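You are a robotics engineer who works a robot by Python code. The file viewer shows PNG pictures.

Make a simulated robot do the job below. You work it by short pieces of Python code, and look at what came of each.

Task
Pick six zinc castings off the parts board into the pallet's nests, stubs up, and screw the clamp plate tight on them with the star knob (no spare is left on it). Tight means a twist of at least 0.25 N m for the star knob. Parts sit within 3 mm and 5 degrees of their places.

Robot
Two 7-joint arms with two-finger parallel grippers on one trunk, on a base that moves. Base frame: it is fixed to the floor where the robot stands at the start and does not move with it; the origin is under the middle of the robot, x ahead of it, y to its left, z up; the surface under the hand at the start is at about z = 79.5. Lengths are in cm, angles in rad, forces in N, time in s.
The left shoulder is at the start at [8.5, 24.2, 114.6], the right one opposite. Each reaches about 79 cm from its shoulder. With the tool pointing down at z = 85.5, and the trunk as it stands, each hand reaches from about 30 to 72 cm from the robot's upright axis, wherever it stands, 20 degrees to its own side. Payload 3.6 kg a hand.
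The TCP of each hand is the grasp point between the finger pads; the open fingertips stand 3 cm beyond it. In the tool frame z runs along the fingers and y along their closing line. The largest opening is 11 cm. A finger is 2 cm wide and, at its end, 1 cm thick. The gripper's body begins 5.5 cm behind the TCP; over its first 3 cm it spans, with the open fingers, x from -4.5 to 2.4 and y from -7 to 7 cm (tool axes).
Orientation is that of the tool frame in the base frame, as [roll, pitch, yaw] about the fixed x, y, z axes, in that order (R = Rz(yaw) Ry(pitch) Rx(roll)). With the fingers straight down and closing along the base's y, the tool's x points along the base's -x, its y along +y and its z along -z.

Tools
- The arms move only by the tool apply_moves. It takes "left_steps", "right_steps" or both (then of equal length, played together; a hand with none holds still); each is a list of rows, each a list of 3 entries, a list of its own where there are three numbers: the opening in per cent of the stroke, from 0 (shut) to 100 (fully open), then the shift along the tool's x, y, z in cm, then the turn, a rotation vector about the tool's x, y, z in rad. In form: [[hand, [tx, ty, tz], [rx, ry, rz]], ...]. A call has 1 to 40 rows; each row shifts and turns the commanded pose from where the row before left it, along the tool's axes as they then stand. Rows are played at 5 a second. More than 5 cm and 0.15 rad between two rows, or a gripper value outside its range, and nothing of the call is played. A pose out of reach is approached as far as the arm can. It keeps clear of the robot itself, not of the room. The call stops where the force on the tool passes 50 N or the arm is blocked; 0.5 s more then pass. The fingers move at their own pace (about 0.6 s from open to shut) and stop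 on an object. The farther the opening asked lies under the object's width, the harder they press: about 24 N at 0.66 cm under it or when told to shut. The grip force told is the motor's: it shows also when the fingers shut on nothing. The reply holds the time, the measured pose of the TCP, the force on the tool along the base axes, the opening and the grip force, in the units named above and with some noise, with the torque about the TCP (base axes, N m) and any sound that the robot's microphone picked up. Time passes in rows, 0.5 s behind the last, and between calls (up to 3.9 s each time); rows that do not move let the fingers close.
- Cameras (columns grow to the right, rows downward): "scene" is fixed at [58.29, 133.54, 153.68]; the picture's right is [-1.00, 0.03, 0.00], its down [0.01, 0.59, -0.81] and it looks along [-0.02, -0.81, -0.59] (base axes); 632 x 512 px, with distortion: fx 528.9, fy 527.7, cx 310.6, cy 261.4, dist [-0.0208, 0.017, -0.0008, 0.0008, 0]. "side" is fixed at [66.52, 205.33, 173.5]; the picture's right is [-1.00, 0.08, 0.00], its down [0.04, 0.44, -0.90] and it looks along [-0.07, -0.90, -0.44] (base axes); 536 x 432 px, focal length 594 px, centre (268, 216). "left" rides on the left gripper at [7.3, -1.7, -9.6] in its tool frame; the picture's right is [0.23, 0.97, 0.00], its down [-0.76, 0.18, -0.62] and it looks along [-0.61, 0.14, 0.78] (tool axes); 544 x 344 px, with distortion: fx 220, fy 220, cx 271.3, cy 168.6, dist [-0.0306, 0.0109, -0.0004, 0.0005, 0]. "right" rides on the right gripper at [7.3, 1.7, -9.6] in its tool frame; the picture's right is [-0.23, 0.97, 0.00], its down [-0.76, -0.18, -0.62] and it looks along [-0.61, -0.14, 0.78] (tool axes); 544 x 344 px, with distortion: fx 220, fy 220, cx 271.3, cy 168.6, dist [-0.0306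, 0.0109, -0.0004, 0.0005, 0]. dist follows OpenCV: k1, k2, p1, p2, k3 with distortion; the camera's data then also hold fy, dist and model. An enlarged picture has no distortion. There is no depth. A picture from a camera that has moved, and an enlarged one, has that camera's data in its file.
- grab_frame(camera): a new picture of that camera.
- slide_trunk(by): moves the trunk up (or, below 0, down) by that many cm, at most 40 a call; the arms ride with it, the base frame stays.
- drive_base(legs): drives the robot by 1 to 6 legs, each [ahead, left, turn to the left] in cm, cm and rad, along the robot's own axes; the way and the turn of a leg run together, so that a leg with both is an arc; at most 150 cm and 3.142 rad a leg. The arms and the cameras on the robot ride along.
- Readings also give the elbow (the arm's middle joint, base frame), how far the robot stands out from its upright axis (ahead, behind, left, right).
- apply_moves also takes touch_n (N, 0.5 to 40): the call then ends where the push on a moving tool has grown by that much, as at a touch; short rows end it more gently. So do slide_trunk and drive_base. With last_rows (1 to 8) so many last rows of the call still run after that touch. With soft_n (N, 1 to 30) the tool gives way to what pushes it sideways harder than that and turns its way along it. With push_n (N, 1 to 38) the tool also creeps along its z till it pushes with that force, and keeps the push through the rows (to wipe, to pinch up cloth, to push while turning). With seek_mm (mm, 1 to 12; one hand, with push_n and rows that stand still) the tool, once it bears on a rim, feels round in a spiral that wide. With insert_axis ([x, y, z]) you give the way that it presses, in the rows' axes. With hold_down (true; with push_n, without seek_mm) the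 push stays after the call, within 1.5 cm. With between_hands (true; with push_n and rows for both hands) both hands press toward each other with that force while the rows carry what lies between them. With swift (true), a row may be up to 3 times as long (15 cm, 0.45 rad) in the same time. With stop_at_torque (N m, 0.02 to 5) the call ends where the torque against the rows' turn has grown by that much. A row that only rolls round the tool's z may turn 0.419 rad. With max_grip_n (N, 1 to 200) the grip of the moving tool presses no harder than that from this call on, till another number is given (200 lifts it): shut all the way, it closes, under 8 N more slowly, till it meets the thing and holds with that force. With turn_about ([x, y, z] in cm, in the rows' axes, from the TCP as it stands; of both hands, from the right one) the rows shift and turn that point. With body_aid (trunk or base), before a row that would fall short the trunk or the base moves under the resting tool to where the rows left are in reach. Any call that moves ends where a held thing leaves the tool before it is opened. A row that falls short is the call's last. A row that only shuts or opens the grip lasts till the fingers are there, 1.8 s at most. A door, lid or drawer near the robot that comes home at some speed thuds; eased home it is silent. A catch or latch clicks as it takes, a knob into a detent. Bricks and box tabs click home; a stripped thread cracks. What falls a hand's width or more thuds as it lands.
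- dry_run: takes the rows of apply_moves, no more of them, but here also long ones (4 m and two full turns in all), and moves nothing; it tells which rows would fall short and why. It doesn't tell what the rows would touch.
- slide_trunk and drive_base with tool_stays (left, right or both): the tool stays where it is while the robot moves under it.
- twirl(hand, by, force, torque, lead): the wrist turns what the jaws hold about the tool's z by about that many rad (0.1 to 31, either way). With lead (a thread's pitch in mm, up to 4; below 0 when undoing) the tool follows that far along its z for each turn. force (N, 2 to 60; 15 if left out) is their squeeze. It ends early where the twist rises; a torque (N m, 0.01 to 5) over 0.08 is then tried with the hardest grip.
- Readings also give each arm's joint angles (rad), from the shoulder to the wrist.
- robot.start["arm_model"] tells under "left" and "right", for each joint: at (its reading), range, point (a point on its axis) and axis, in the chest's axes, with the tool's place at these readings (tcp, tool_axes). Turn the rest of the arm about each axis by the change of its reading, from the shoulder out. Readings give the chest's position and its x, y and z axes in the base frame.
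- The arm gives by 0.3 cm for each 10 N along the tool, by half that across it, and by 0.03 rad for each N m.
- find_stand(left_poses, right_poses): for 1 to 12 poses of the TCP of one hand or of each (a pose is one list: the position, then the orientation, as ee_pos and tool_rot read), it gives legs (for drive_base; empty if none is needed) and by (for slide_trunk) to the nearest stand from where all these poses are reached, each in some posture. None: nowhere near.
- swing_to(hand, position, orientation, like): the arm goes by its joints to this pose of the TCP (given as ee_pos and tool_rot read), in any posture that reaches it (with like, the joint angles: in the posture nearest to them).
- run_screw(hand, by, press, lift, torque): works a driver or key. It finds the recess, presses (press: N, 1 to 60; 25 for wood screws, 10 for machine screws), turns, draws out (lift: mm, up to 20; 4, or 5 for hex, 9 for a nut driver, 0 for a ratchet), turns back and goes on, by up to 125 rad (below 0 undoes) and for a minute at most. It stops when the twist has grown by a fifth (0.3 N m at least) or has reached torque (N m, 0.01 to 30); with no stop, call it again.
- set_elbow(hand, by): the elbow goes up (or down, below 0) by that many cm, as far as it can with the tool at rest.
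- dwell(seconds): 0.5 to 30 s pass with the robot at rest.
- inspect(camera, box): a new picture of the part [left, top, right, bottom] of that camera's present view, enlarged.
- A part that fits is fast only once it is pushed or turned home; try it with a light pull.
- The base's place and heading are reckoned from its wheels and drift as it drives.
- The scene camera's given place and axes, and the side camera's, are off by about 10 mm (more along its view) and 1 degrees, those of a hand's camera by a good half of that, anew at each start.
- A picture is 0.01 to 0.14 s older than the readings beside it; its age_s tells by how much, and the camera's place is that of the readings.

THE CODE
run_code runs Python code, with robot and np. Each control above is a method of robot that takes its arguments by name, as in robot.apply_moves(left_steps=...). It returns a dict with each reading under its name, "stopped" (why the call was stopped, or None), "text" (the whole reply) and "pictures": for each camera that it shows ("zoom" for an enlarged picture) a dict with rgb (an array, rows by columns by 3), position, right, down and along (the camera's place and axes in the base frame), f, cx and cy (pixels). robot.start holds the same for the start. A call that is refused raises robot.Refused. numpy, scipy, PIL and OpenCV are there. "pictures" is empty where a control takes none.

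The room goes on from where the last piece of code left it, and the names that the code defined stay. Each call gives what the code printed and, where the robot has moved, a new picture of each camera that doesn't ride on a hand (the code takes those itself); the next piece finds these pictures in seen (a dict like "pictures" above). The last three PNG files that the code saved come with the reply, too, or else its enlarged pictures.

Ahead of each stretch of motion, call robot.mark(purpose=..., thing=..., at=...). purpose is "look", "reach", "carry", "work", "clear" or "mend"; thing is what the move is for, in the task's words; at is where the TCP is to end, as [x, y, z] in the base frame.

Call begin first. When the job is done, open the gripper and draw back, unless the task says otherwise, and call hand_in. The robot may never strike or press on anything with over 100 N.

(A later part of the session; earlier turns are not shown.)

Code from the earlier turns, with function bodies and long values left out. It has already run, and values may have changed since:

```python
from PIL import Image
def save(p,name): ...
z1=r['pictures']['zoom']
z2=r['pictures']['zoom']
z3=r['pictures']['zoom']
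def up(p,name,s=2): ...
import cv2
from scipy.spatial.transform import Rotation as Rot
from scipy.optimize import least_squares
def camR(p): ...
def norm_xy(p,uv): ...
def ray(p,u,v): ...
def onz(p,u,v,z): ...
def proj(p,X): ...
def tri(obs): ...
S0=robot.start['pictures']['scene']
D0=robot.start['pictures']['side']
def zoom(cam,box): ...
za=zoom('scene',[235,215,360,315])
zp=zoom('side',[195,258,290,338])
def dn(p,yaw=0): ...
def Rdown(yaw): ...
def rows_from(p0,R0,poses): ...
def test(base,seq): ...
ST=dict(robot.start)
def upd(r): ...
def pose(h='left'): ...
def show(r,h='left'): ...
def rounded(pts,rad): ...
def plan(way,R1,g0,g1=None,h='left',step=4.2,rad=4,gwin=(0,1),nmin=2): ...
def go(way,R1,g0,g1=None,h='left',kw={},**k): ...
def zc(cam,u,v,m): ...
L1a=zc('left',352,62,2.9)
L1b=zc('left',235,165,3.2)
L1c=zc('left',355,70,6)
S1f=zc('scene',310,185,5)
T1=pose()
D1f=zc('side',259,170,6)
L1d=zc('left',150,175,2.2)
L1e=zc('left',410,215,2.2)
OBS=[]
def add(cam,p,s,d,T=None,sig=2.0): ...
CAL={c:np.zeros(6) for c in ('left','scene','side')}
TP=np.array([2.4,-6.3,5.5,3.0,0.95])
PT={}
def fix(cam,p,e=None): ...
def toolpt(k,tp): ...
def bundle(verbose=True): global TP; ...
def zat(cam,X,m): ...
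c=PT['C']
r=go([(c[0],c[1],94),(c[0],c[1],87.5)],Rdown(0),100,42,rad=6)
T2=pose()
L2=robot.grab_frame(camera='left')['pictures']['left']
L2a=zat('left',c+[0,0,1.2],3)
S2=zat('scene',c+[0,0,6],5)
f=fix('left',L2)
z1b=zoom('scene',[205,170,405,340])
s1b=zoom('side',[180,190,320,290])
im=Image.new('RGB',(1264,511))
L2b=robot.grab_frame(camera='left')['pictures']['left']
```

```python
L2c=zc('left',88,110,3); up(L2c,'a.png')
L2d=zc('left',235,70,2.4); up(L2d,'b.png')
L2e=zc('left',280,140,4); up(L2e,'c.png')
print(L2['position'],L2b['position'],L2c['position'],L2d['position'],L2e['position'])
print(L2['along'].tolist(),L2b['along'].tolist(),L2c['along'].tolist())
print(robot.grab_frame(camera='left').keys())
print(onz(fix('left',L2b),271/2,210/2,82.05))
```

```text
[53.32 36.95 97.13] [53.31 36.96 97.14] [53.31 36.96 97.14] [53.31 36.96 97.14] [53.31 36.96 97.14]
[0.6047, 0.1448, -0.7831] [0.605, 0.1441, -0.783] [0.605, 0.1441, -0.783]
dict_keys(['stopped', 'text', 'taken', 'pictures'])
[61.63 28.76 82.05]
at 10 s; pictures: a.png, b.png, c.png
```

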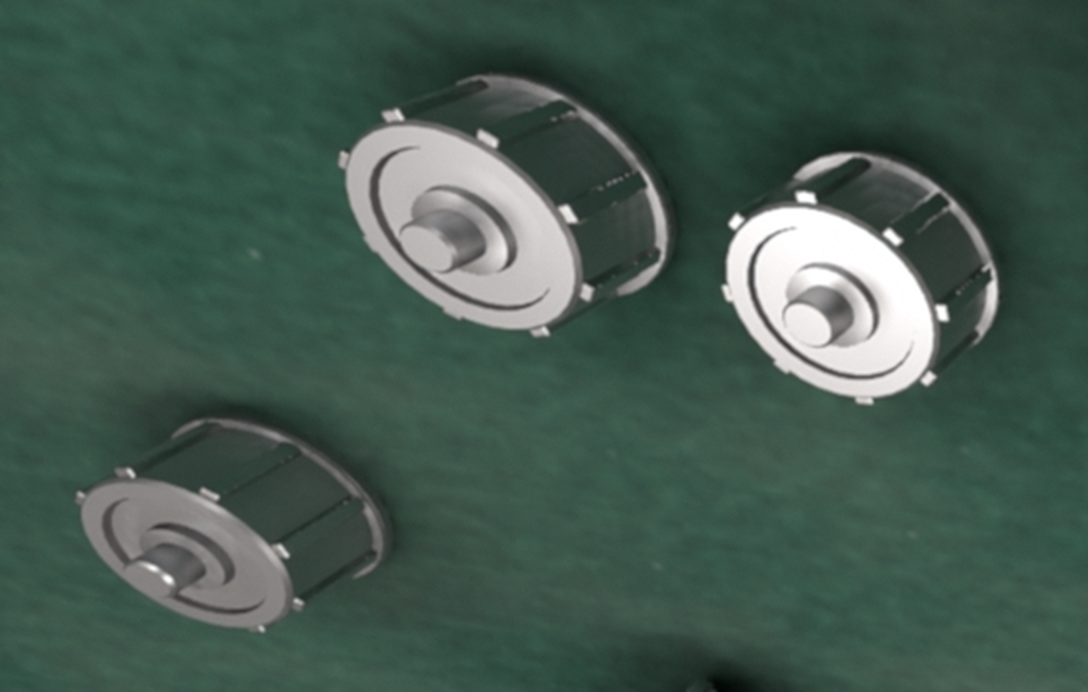

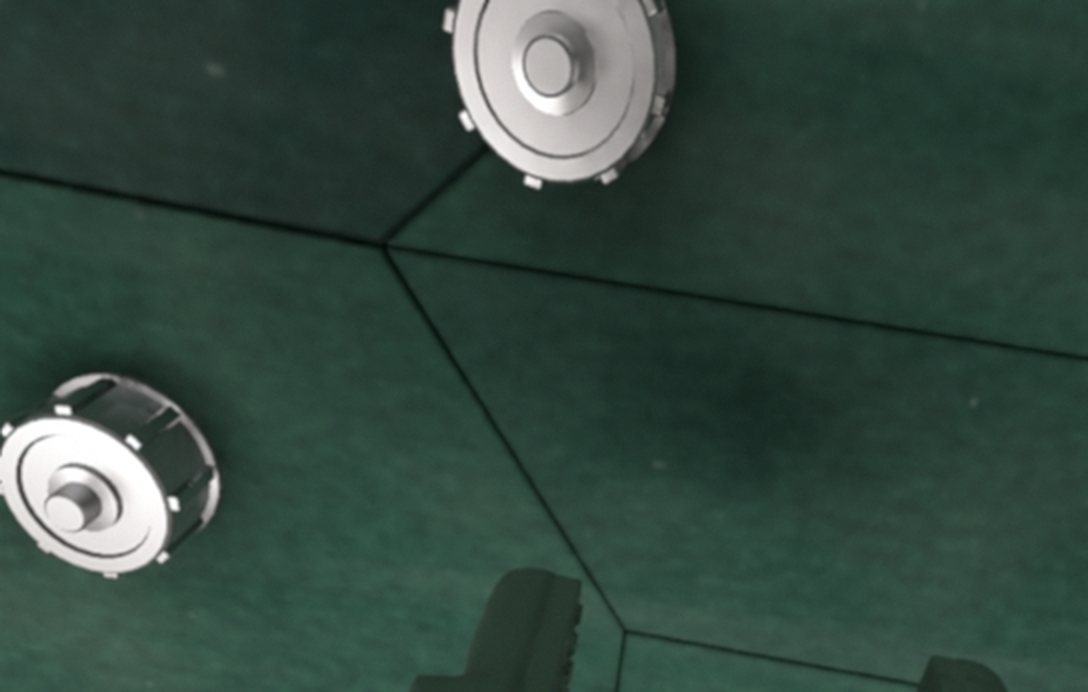

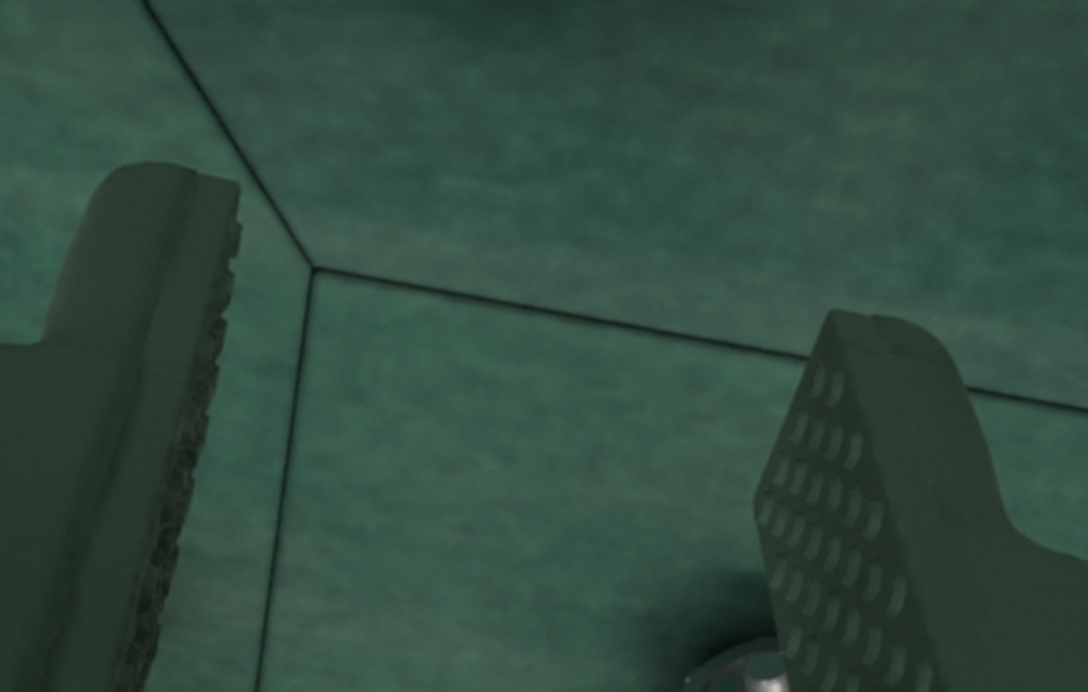

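```python
_tp=toolpt
def toolpt(k,tp):
    if k[0]=='o': return np.array([0,float(k[2:])/2+0.9,2.95])
    return _tp(k,tp)
add('left',L2c,2,dict(E=(427,248),F=(148,581),C2=(807,324)))
add('left',L2d,2,dict(B=(548,66),J1=(385,245),J2=(625,631)))
add('left',L2e,2,{'tPM4.54':(241,182),'tPP4.54':(830,309),'tMP4.54':(752,503)},T2,5)
add('scene',S2,2,{'oP4.54':(644,731)},T2,3)
bundle()
print('C2',onz(fix('left',L2c),807/2,324/2,PT['E'][2]))
def circ(c,r,n=90):
    a=np.linspace(0,2*np.pi,n); return np.array(c,float)+np.stack([r*np.cos(a),r*np.sin(a),0*a],1)
def overlay(cam,p,curves,name=None,s=2):
    im=Image.fromarray(p['rgb']); im=np.array(im.resize((im.width*s,im.height*s),Image.LANCZOS)); f=fix(cam,p)
    cols=[(255,0,0),(255,255,0),(0,255,255),(255,0,255)]
    for i,cv in enumerate(curves):
        for u,v in proj(f,cv)*s:
            if abs(u)<5000 and abs(v)<5000: cv2.circle(im,(int(round((u-.5)*8)),int(round((v-.5)*8))),8,cols[i%4],-1,cv2.LINE_AA,3)
    if name: Image.fromarray(im).save(name)
    return im
def castm(top): 
    top=np.array(top); return [circ(top,.28,20),circ(top-[0,0,.6],1.3,50),circ(top-[0,0,2.4],1.42,50)]
overlay('left',L2c,castm(PT['E'])+castm(PT['F']),'a.png'); overlay('scene',za,sum([castm(PT[k]) for k in 'ABDEFG'],[]),'b.png');
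```

```text
left [-0.36 -0.23  0.64] [ 0.07 -0.34 -0.38] sd [0.03 0.03 0.06] [0.07 0.09 0.16]
scene [0.72 0.23 1.82] [1.31 0.31 0.12] sd [0.21 0.24 0.45] [0.12 0.12 0.14]
side [1.16 0.17 0.29] [0.87 0.23 0.87] sd [0.68 0.92 0.85] [0.32 0.24 0.15]
tool [ 2.41 -6.31  4.54  2.5   0.93] rms 0.6032458773447805
A [46.02 32.03 82.11] [0.09 0.29 0.24]
B [54.75 34.8  81.88] [0.05 0.05 0.1 ]
C [60.83 38.46 82.01] [0.06 0.17 0.17]
D [68.11 34.7  82.07] [0.09 0.19 0.18]
E [61.79 24.44 81.88] [0.09 0.11 0.13]
F [67.74 19.21 81.93] [0.11 0.12 0.11]
G [60.07 14.28 81.98] [0.11 0.46 0.32]
J1 [57.6  32.47 79.61] [0.05 0.06 0.11]
J2 [63.03 36.98 79.52] [0.06 0.05 0.1 ]
cMM [56.76 55.25 86.68] [0.06 0.09 0.16]
cMP [56.04 68.46 86.61] [0.08 0.23 0.24]
cPM [70.91 55.8  86.62] [0.12 0.35 0.31]
cPP [70.21 69.28 86.73] [0.12 0.08 0.16]
hole1 [68.32 71.7  84.98] [0.11 0.08 0.17]
hub [58.67 79.12 87.31] [0.11 0.28 0.29]
pin1 [67.24 69.62 86.93] [0.1  0.08 0.16]
pin2 [65.46 71.36 86.94] [0.1  0.08 0.16]
stud [63.46 62.3  92.33] [0.08 0.05 0.13]
  big left tPM4.54 [ 2.7  -0.93]
C2 [61.73 28.57 81.88]
at 10 s; pictures: a.png, b.png
```

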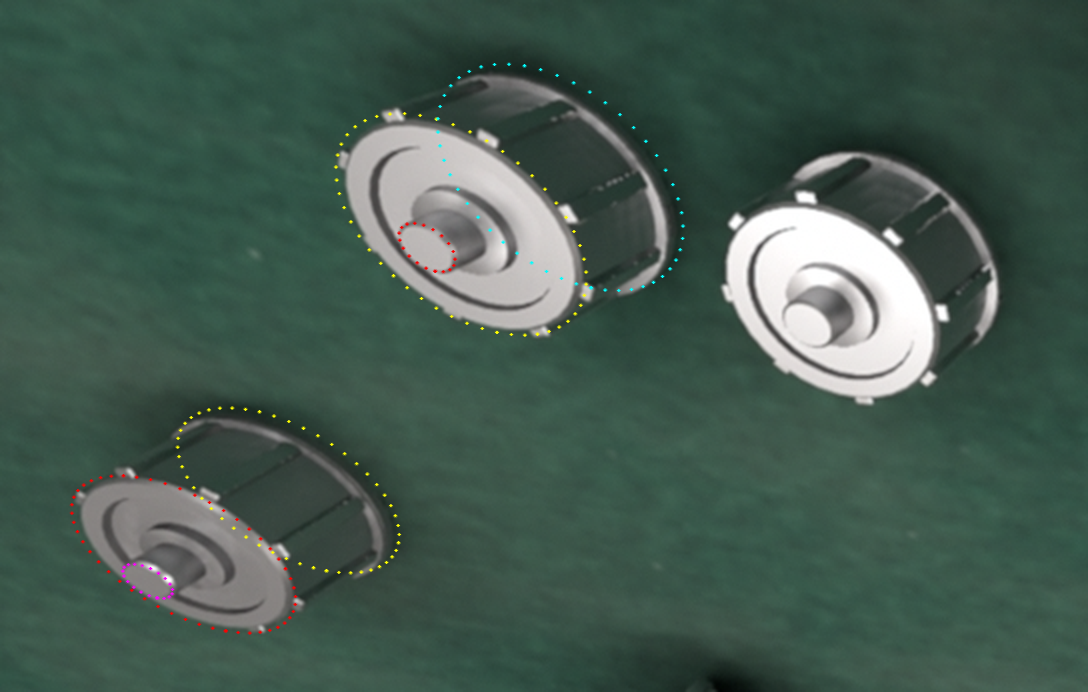

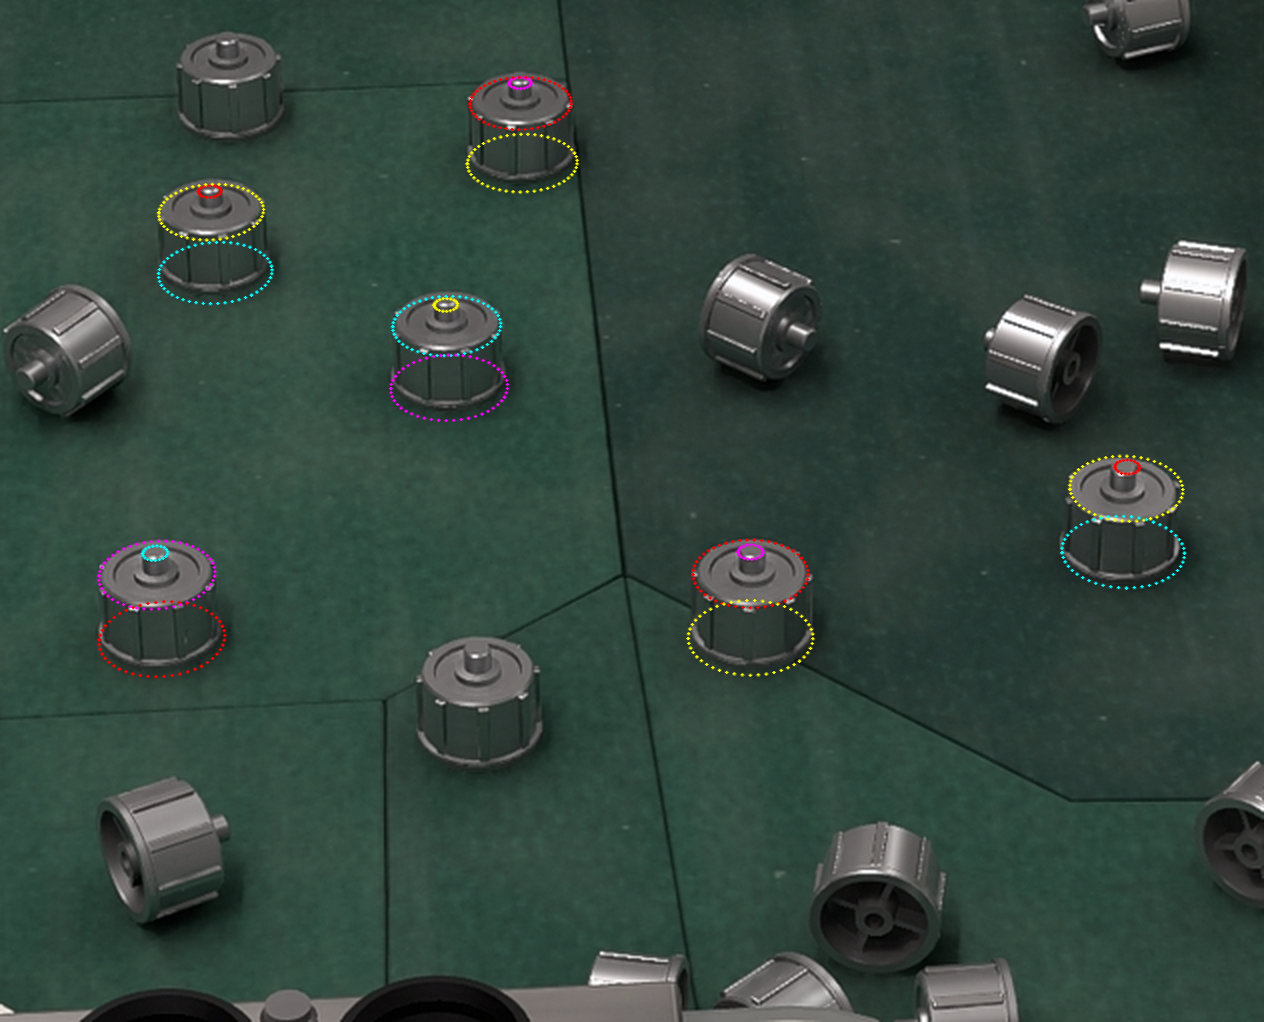

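```python
from scipy.ndimage import map_coordinates, gaussian_filter
def gray(p): return gaussian_filter(p['rgb'].astype(float).mean(2),0.6)
def hullpts(uv):
    h=cv2.convexHull(uv.astype(np.float32),returnPoints=False).ravel(); return h
def edge_search(g,uv,nrm,rng,sign):
    t=np.arange(-rng,rng+.01,0.25); P=uv[:,None,:]+t[None,:,None]*nrm[:,None,:]
    I=map_coordinates(g,[P[...,1]-.5,P[...,0]-.5],order=1,mode='nearest'); d=np.gradient(I,axis=1)*4
    d=np.abs(d) if sign==0 else d*sign; j=d.argmax(1)
    ok=(uv[:,0]>rng)&(uv[:,1]>rng)&(uv[:,0]<g.shape[1]-rng)&(uv[:,1]<g.shape[0]-rng)&(j>0)&(j<len(t)-1)
    return uv+t[j][:,None]*nrm,d.max(1)*ok
def efit(views,model,x0,rngs=(8,4,2.5),prior=None,thr=1.5):
    """model(x,campos)-> list of (centre,r,mode,sign); mode all/near/far"""
    x=np.array(x0,float); a=np.linspace(0,2*np.pi,72,endpoint=False); E=np.stack([np.cos(a),np.sin(a),0*a],1)
    for rng in rngs:
        M=[]
        for cam,p in views:
            f=fix(cam,p); g=p.get('g'); g=gray(p) if g is None else g
            for i,(c,r_,mode,sg) in enumerate(model(x,cam)):
                c=np.array(c); d=f['position']-c; d[2]=0; d/=np.linalg.norm(d); s=E@d
                sel=mode(E,d) if callable(mode) else {'all':s>-2,'near':s>0.1,'far':s<-0.1,'far2':s<-0.45}[mode]
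                e=E[sel]; uv=proj(f,c+r_*e); tg=proj(f,c+r_*e+0.01*np.cross([0,0,1],e))-uv; n=np.stack([tg[:,1],-tg[:,0]],1); n/=np.linalg.norm(n,axis=1)[:,None]
                n*=np.sign(((uv-proj(f,c))*n).sum(1))[:,None]
                q,w=edge_search(g,uv,n,rng,sg); k=w>thr
                if k.sum(): M.append((cam,f,i,e[k],q[k],n[k]))
        def res(y):
            ms={c:model(y,c) for c in set(m[0] for m in M)}
            o=[((proj(f,np.array(ms[cam][i][0])+ms[cam][i][1]*e)-q)*n).sum(1) for cam,f,i,e,q,n in M]
            if prior is not None: o.append((y-np.array(x0))/np.array(prior))
            return np.concatenate(o)
        s=least_squares(res,x,loss='cauchy',f_scale=0.7,x_scale='jac'); x=s.x
    return x,float(np.median(np.abs(s.fun))),len(s.fun)
def nestm(x,cam=None):
    cx,cy,zt,R,ang,ro,ri,h,dp=x[:9]; out=[]
    for k in range(6):
        c=np.array([cx+R*np.cos(ang+k*np.pi/3),cy+R*np.sin(ang+k*np.pi/3),zt])
        out+=[(c,ro,'far',1),(c-[0,0,h],ro,'near',1),(c,ri,'far',1),(c-[0,0,dp],ri,'far2',-1)]
    return out
x0=[63.46,62.3,87.4,5.0,0.05,1.8,1.5,0.8,0.55]
np.set_printoptions(precision=3,suppress=True,linewidth=150)
for v in ([('left',L1a)],[('scene',z2)],[('side',zp)]):
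    print(v[0][0],efit(v,nestm,x0,prior=[1,1,.001,1,1,1,1,1,1]))
NX,_,_=efit([('left',L1a),('scene',z2),('side',zp)],nestm,x0); print(NX,_)
cur=[circ(c,r_,40) for c,r_,_,_ in nestm(NX)]
def bright(p,g=0.5):
    q=dict(p); q['rgb']=(255*(p['rgb']/255.)**g).astype(np.uint8); return q
overlay('left',bright(L1a),cur,'a.png'); overlay('scene',bright(z2),cur,'b.png');
```

```text
left (array([63.613, 62.268, 87.4  ,  5.017,  0.052,  1.824,  1.578,  0.904,  0.916]), 0.24162922483196533, 746)
scene (array([63.514, 61.986, 87.4  ,  5.004,  0.048,  1.816,  1.607,  0.908,  0.771]), 0.29179852274823637, 754)
side (array([63.483, 61.888, 87.4  ,  4.997,  0.047,  1.814,  1.811,  0.887,  0.841]), 0.24269419803877196, 739)
[63.493 62.254 87.661  4.979  0.049  1.804  1.582  0.927  0.76 ] 2153
at 10 s; pictures: a.png, b.png
```

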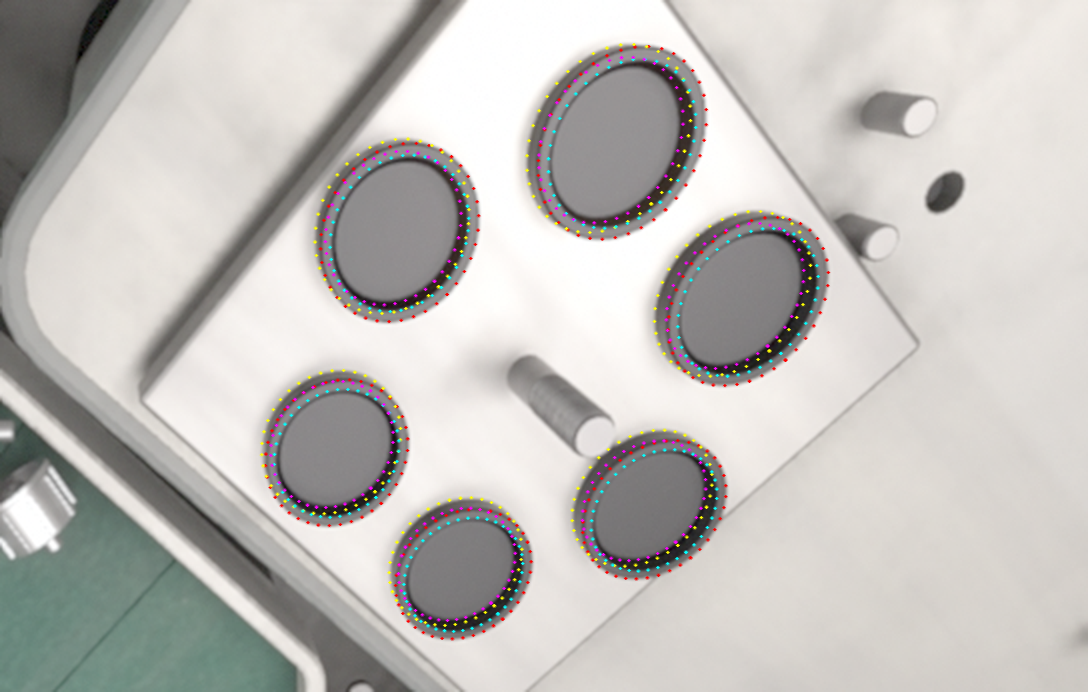

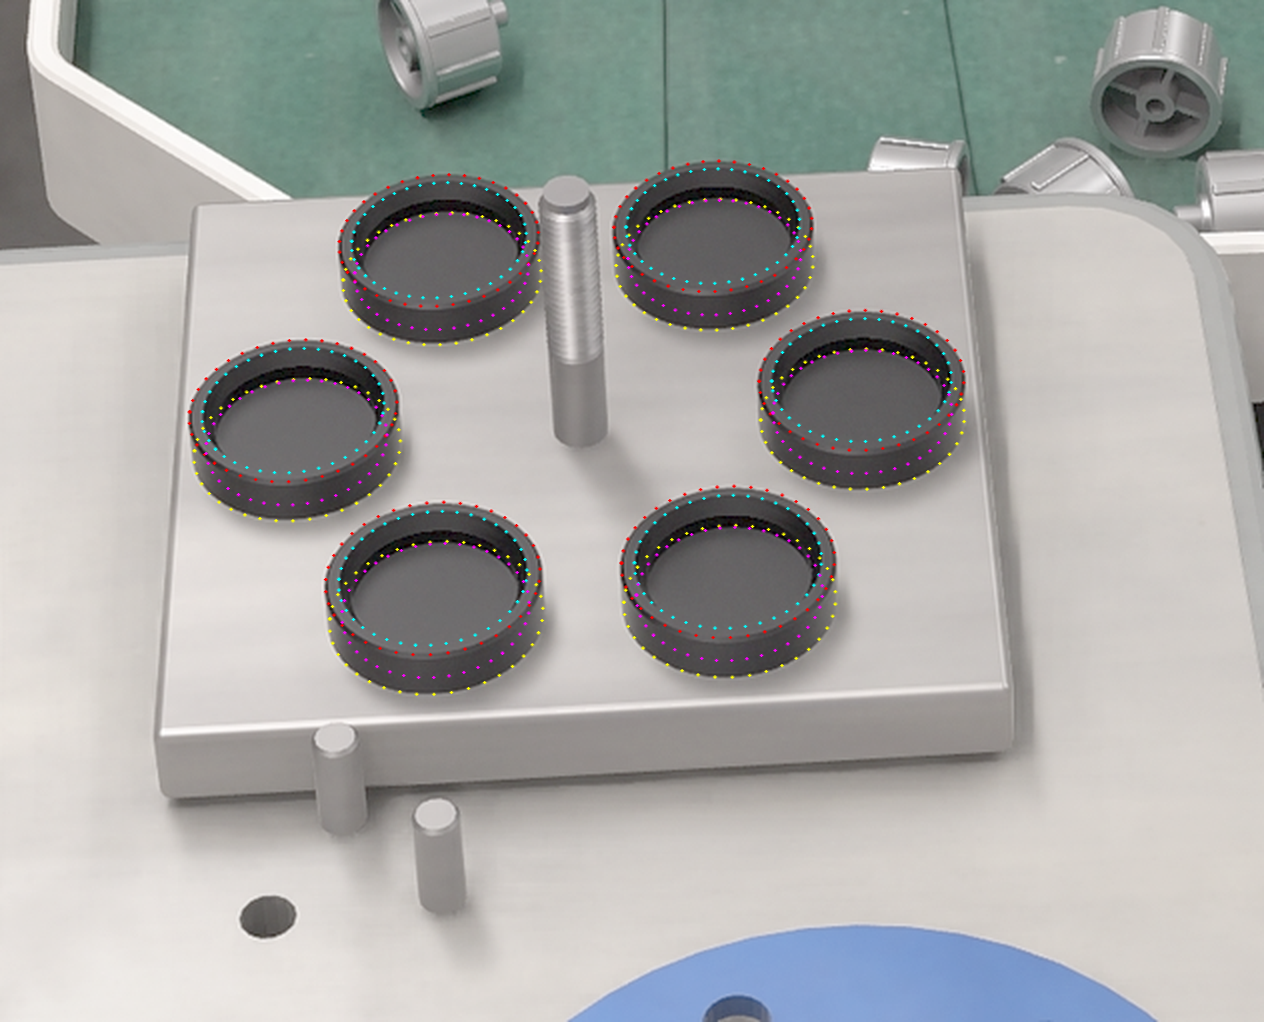

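```python
c=PT['B']
robot.mark(purpose='reach',thing='first zinc casting',at=[float(c[0]),float(c[1]),83.55])
r=go([(c[0],c[1],87.3),(c[0],c[1],85.6)],Rdown(0),42,rad=2,step=3)
T3=pose(); L3=zat('left',c+[0,0,0],3.5); S3=zat('scene',c+[0,0,2],6)
def castm(top): 
    top=np.array(top); return [circ(top,.27,20),circ(top-[0,0,.55],1.22,50),circ(top-[0,0,2.15],1.39,50)]
overlay('left',L3,castm(c),'a.png'); overlay('scene',S3,castm(c),'b.png');
```

```text
stopped: None | t 11.7 pos [54.81, 34.7, 85.61] rot [3.14, -0.001, 3.138] F [-1.2, 0.0, 0.3] T [0.04, 0.01, 0.03] w 4.54 g 0.0
   q [-0.838, 2.356, 0.463, 1.99, 1.953, -0.934, 2.234] elbow [60.84, 55.03, 124.82] base [6.99, 58.81, -1.057] chest [10.06, 52.93, 114.97]
at 12 s; pictures: scene, side, a.png, b.png
```

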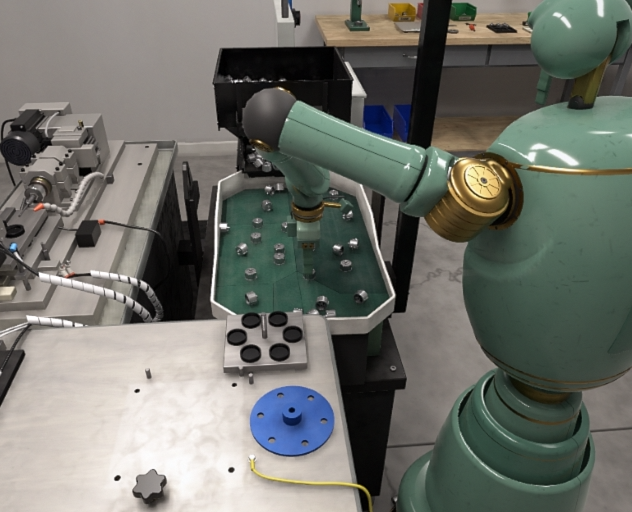

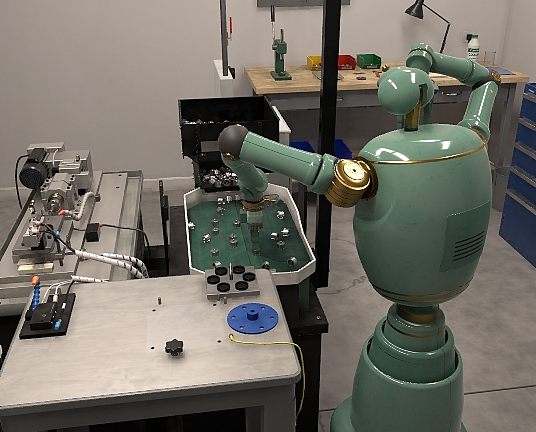

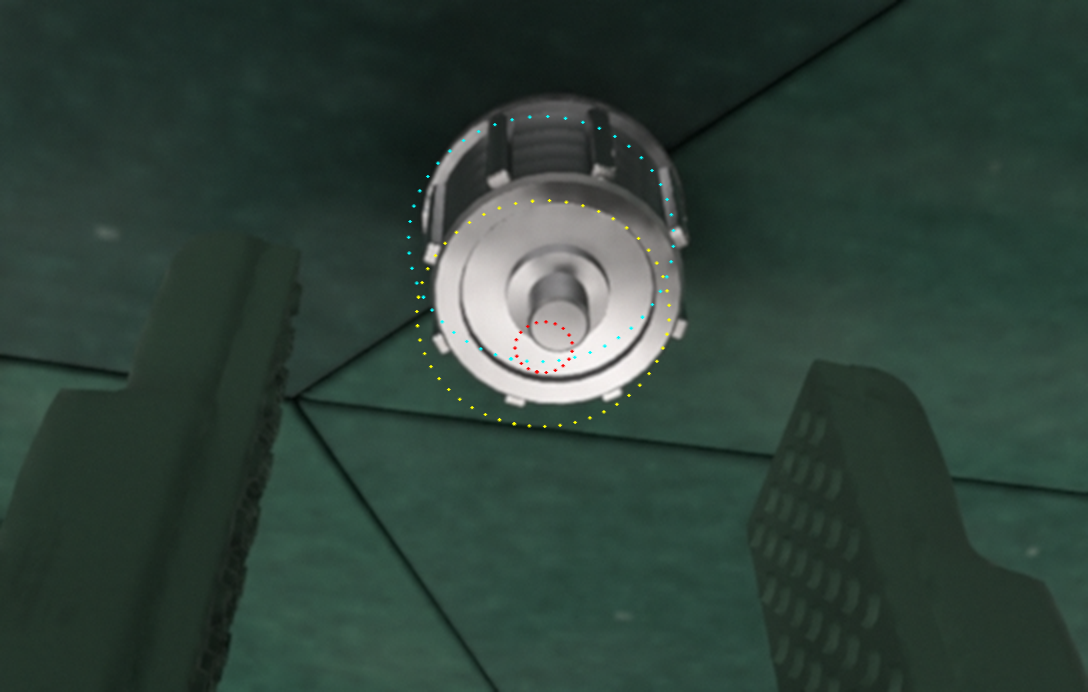

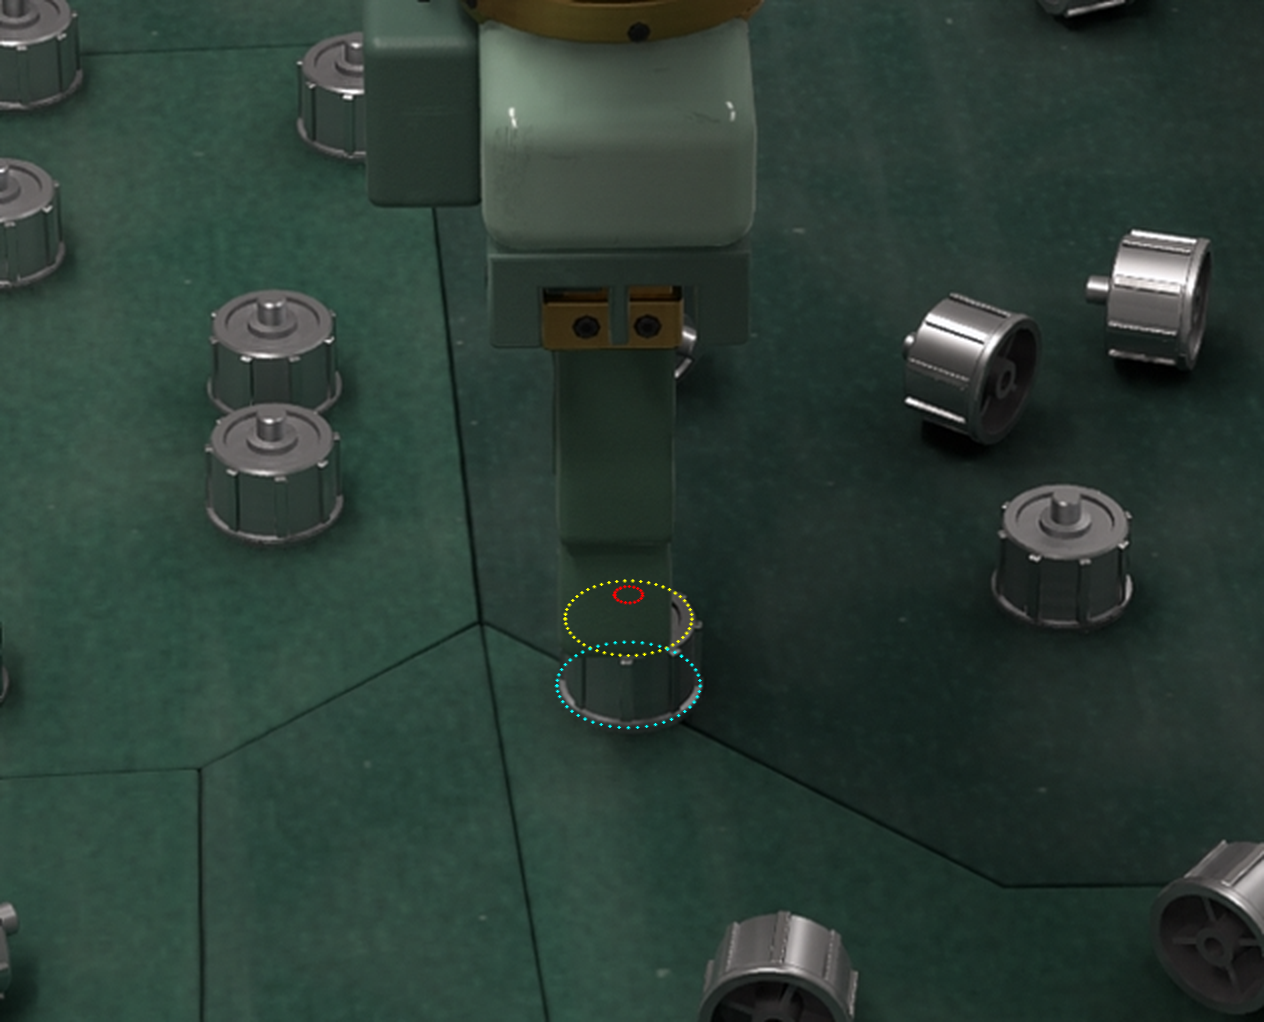

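```python
L3b=zat('left',c,3.5); S3b=zat('scene',c+[0,0,2],6)
print(L3['position'],L3b['position'],L3['along'],L3b['along'])
def fing(T,w):
    out=[]
    for sy in (1,-1):
        for y in (w/2,w/2+1):
            out.append(np.array([T[0]+T[1].apply([x,sy*y,3]) for x in np.linspace(-1,1,9)]))
    return out
overlay('left',L3b,castm(c)+[PT['J1'][None]]+fing(T3,4.54),'a.png'); overlay('scene',S3b,castm(c)+fing(T3,4.54),'b.png');
L3f=robot.grab_frame(camera='left')['pictures']['left']; overlay('left',L3f,[circ(PT[k],.2,12) for k in ['B','D','E','F','J1','J2']],'c.png');
```

```text
[47.58 33.23 95.16] [47.58 33.23 95.16] [ 0.607  0.14  -0.782] [ 0.607  0.14  -0.782]
at 12 s; pictures: a.png, b.png, c.png
```

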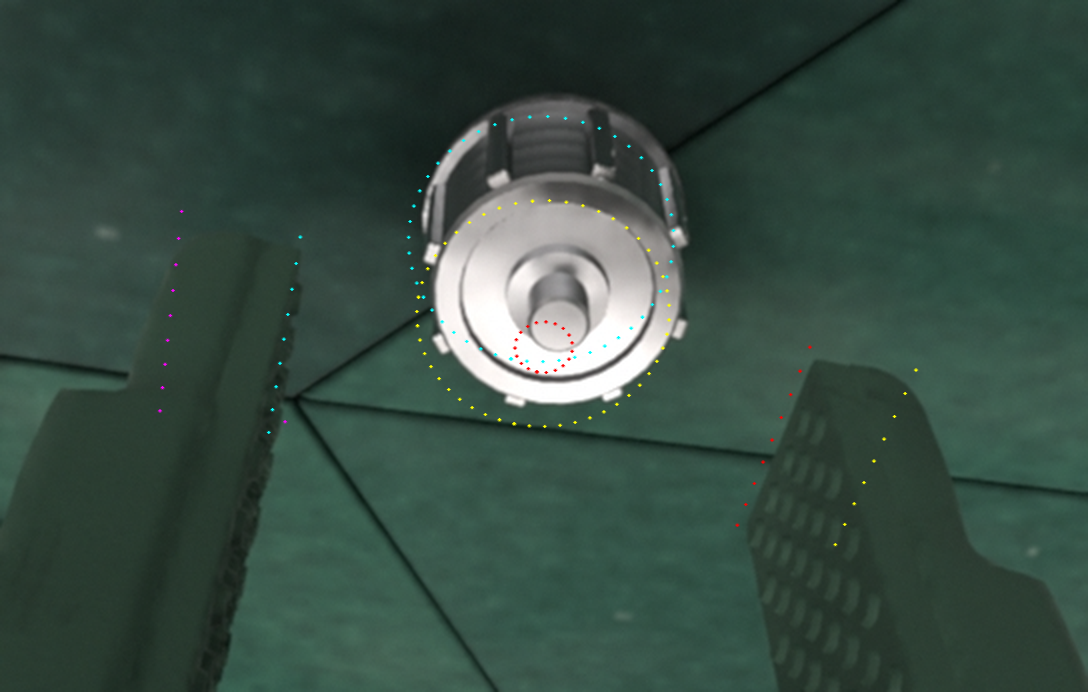

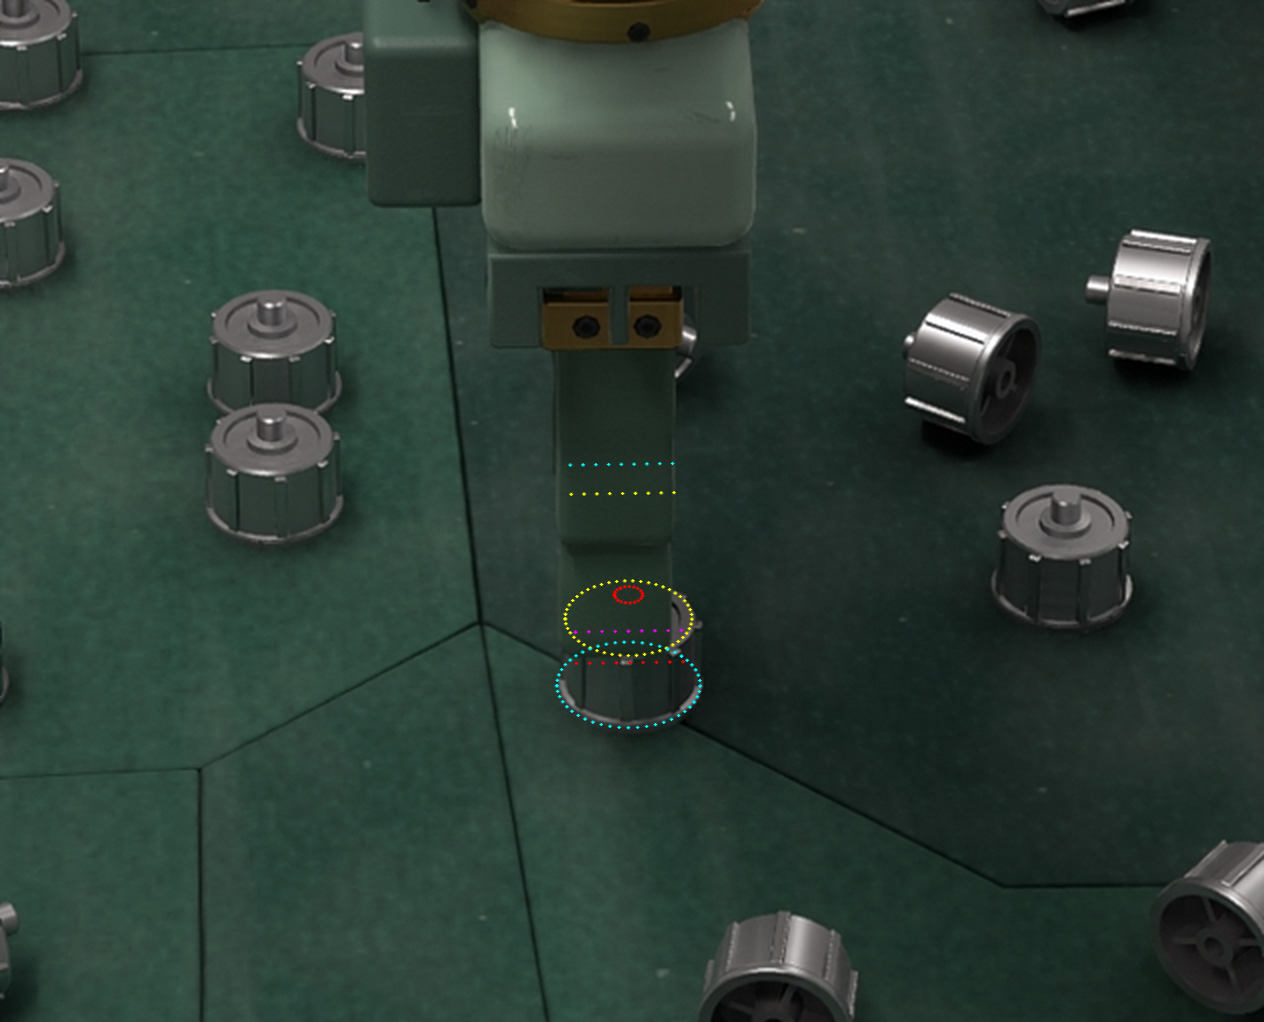

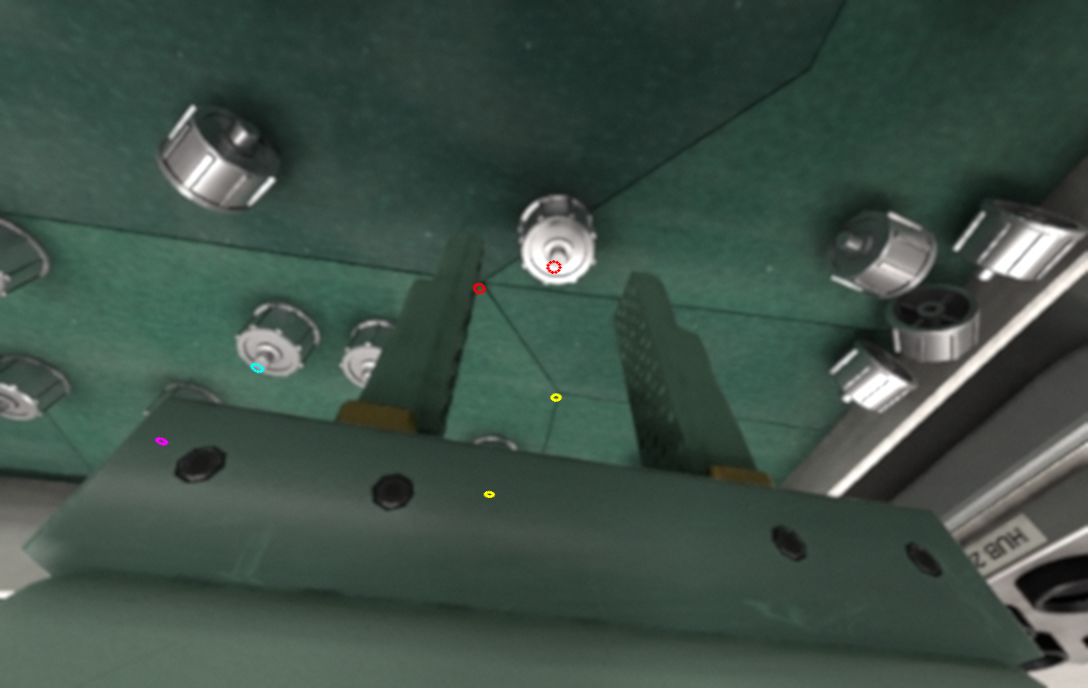

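```python
POSE={1:T1,2:T2,3:T3}; PIC2POSE={}
for p in (L1a,L1b,L1c,L1d,L1e,S1f,D1f): PIC2POSE[id(p)]=1
for p in (L2c,L2d,L2e,S2): PIC2POSE[id(p)]=2
for p in (L3b,L3f,S3b): PIC2POSE[id(p)]=3
add('left',L3b,2,dict(B=(558,326),J1=(296,399)))
add('left',L3f,2,dict(J2=(559,393),E=(262,361),J3=(810,68)),None,1.5)
add('scene',S3b,2,dict(C2=(271,417),J3=(1002,886),E=(272,304),A=(1066,497),J1=(480,623),J2=(200,769)))
add('scene',S3b,2,{'oP4.54':(617,657)},T3,3)
DP={}
def fixp(q,T,d):
    Rd=Rot.from_rotvec(d[3:]); q=dict(q); q['position']=T[0]+d[:3]+Rd.apply(q['position']-T[0])
    for k in ('right','down','along'): q[k]=Rd.apply(q[k])
    return q
def bundle(verbose=True):
    global TP
    names=sorted({o[2] for o in OBS if o[6] is None and len({(q[0],PIC2POSE.get(id(q[1])) if q[0]=='left' else 0) for q in OBS if q[2]==o[2]})>1})
    for n in names:
        if n not in PT: PT[n]=tri([(fix(o[0],o[1]),o[3],o[4]) for o in OBS if o[2]==n])[0]
    cams=list(CAL); use=[o for o in OBS if o[6] is not None or o[2] in names]; ps=list(POSE); n0=23+3*len(names)
    x0=np.r_[np.concatenate([CAL[c] for c in cams]),TP,np.concatenate([PT[n] for n in names]),np.concatenate([DP.get(k,np.zeros(6)) for k in ps])]
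    pri=np.r_[[.6]*3,[.012]*3,[2]*3,[.03]*3,[2.5]*3,[.03]*3]; pp=np.tile([.15,.15,.1,.003,.003,.003],len(ps))
    zi=[25+3*names.index(k) for k in ['A','B','C','C2','D','E','F','G']]
    def res(x):
        out=[];cache={}
        for cam,p,k,u,v,sg,T in use:
            pk=PIC2POSE.get(id(p)); d=x[n0+6*ps.index(pk):n0+6*ps.index(pk)+6] if pk else None
            if id(p) not in cache:
                i=cams.index(cam); q=fix(cam,p,x[6*i:6*i+6])
                cache[id(p)]=fixp(q,POSE[pk],d) if cam=='left' else q
            X=T[0]+d[:3]+(Rot.from_rotvec(d[3:])*T[1]).apply(toolpt(k,x[18:23])) if T is not None else x[23+3*names.index(k):26+3*names.index(k)]
            dd=np.linalg.norm(X-p['position']); s=np.hypot(sg,0.012/dd*p['f'] if T is not None else 0)
            out+=list((proj(cache[id(p)],X)[0]-[u,v])/s)
        return np.r_[out,x[:18]/pri,(x[22]-1)/0.1,x[n0:]/pp,(x[zi]-x[zi].mean())/0.04]
    s=least_squares(res,x0,loss='soft_l1',f_scale=2,x_scale='jac',max_nfev=25); x=s.x; sd=np.sqrt(np.diag(np.linalg.pinv(s.jac.T@s.jac)))
    for i,c in enumerate(cams): CAL[c]=x[6*i:6*i+6]; print(c,CAL[c][:3],np.degrees(CAL[c][3:]),'sd',sd[6*i:6*i+3],np.degrees(sd[6*i+3:6*i+6]))
    TP=x[18:23]; print('tool',TP,'rms',np.sqrt(np.mean(s.fun**2)))
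    for i,k in enumerate(ps): DP[k]=x[n0+6*i:n0+6*i+6]; print('pose',k,DP[k])
    for i,n in enumerate(names):
        PT[n]=x[23+3*i:26+3*i]
        if verbose: print(n,PT[n],sd[23+3*i:26+3*i])
    for i,o in enumerate(use):
        if np.hypot(*s.fun[2*i:2*i+2])>2.5: print('  big',o[0],o[2],s.fun[2*i:2*i+2])
bundle()
def cm(x,cam=None): return [(x[:3]-[0,0,x[4]],x[3],'all',-1),(x[:3],x[5],'far',0),(x[:3]-[0,0,x[6]],x[7],'near',-1)]
b0=onz(fix('left',L3b),279,163,PT['B'][2]-DP[3][2]); print('B in reported frame',b0)
print(efit([('left',L3b)],cm,np.r_[b0,1.22,.55,.27,2.1,1.39],rngs=(4,2.5),prior=[.01,.01,.001,1,1,1,1,1]))
```

```text
left [-0.391 -0.192  0.61 ] [ 0.204 -0.201 -0.393] sd [0.034 0.061 0.056] [0.229 0.157 0.155]
scene [ 0.612 -0.015  1.96 ] [1.182 0.416 0.033] sd [0.376 0.316 0.43 ] [0.162 0.197 0.196]
side [ 1.091 -0.328  0.535] [0.712 0.266 0.754] sd [0.789 0.868 0.757] [0.296 0.262 0.197]
tool [ 2.396 -6.341  4.554  2.502  0.925] rms 0.6231340610151483
pose 1 [-0.034 -0.139 -0.071  0.001  0.002 -0.001]
pose 2 [-0.08   0.108 -0.02   0.001  0.    -0.001]
pose 3 [ 0.127  0.034  0.101 -0.002 -0.001  0.001]
A [45.948 31.905 81.948] [0.12  0.155 0.106]
B [54.649 34.914 81.941] [0.107 0.106 0.096]
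C [60.72  38.451 81.947] [0.113 0.123 0.105]
C2 [61.592 28.73  81.94 ] [0.123 0.121 0.102]
D [68.003 34.673 81.951] [0.128 0.138 0.105]
E [61.647 24.634 81.934] [0.13  0.133 0.103]
F [67.585 19.413 81.942] [0.156 0.166 0.106]
G [59.946 14.43  81.945] [0.159 0.203 0.107]
J1 [57.49  32.583 79.601] [0.113 0.11  0.103]
J2 [62.888 37.103 79.565] [0.115 0.113 0.101]
J3 [47.889 40.988 79.503] [0.112 0.12  0.105]
cMM [56.678 55.212 86.673] [0.112 0.131 0.132]
cMP [55.956 68.427 86.645] [0.136 0.256 0.229]
cPM [70.819 55.728 86.556] [0.138 0.361 0.292]
cPP [70.11  69.238 86.735] [0.148 0.149 0.135]
hole1 [68.221 71.66  85.004] [0.151 0.153 0.14 ]
hub [58.589 79.083 87.378] [0.166 0.298 0.269]
pin1 [67.142 69.574 86.945] [0.144 0.145 0.134]
pin2 [65.37  71.316 86.96 ] [0.146 0.147 0.134]
stud [63.382 62.238 92.313] [0.123 0.128 0.116]
  big left A [1.841 2.295]
  big left tPM4.54 [ 2.911 -0.957]
  big left tMP4.54 [ 0.555 -2.54 ]
B in reported frame [54.519 34.888 81.84 ]
(array([54.513, 34.897, 81.84 ,  1.181,  0.557,  0.287,  2.037,  1.382]), 0.14803321325490057, 125)
at 12 s; pictures: none, as the robot has not moved
```

```python
Z=[[0,0,0],[0,0,0]]
def do(rows,**kw):
    r=upd(robot.apply_moves(left_steps=rows,**kw)); show(r)
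    ex=[l for l in r['text'].split('\n') if not l.startswith(('t:','left_','right_','trunk','robot x','stands','chest'))]
    if ex: print('   ',ex)
    return r
r=do(plan([(54.52,34.89,83.5)],Rdown(0),42,step=1.2)+[[0,*Z]],max_grip_n=20)
T4=pose(); c=np.array([54.52,34.89,81.84]); L4=zat('left',c,3.5); S4=zat('scene',c+[0,0,2],6)
def castm(top): 
    top=np.array(top); return [circ(top,.285,20),circ(top-[0,0,.557],1.185,50),circ(top-[0,0,2.04],1.385,50)]
overlay('left',L4,castm(c),'a.png'); overlay('scene',bright(S4,.7),fing(T4,ST['left_gripper_width']),'b.png');
```

```text
stopped: None | t 13.4 pos [54.71, 35.06, 83.48] rot [-3.14, -0.003, 3.138] F [-0.1, 0.4, 1.0] T [0.0, 0.03, -0.04] w 2.65 g 19.0
   q [-0.892, 2.368, 0.454, 1.981, 1.885, -0.876, 2.257] elbow [61.21, 54.47, 123.38] base [6.99, 58.81, -1.057] chest [10.06, 52.93, 114.97]
    ["left joints allow a turn about the tool's z of: [5.236, -0.873]"]
at 13 s; pictures: scene, side, a.png, b.png
```

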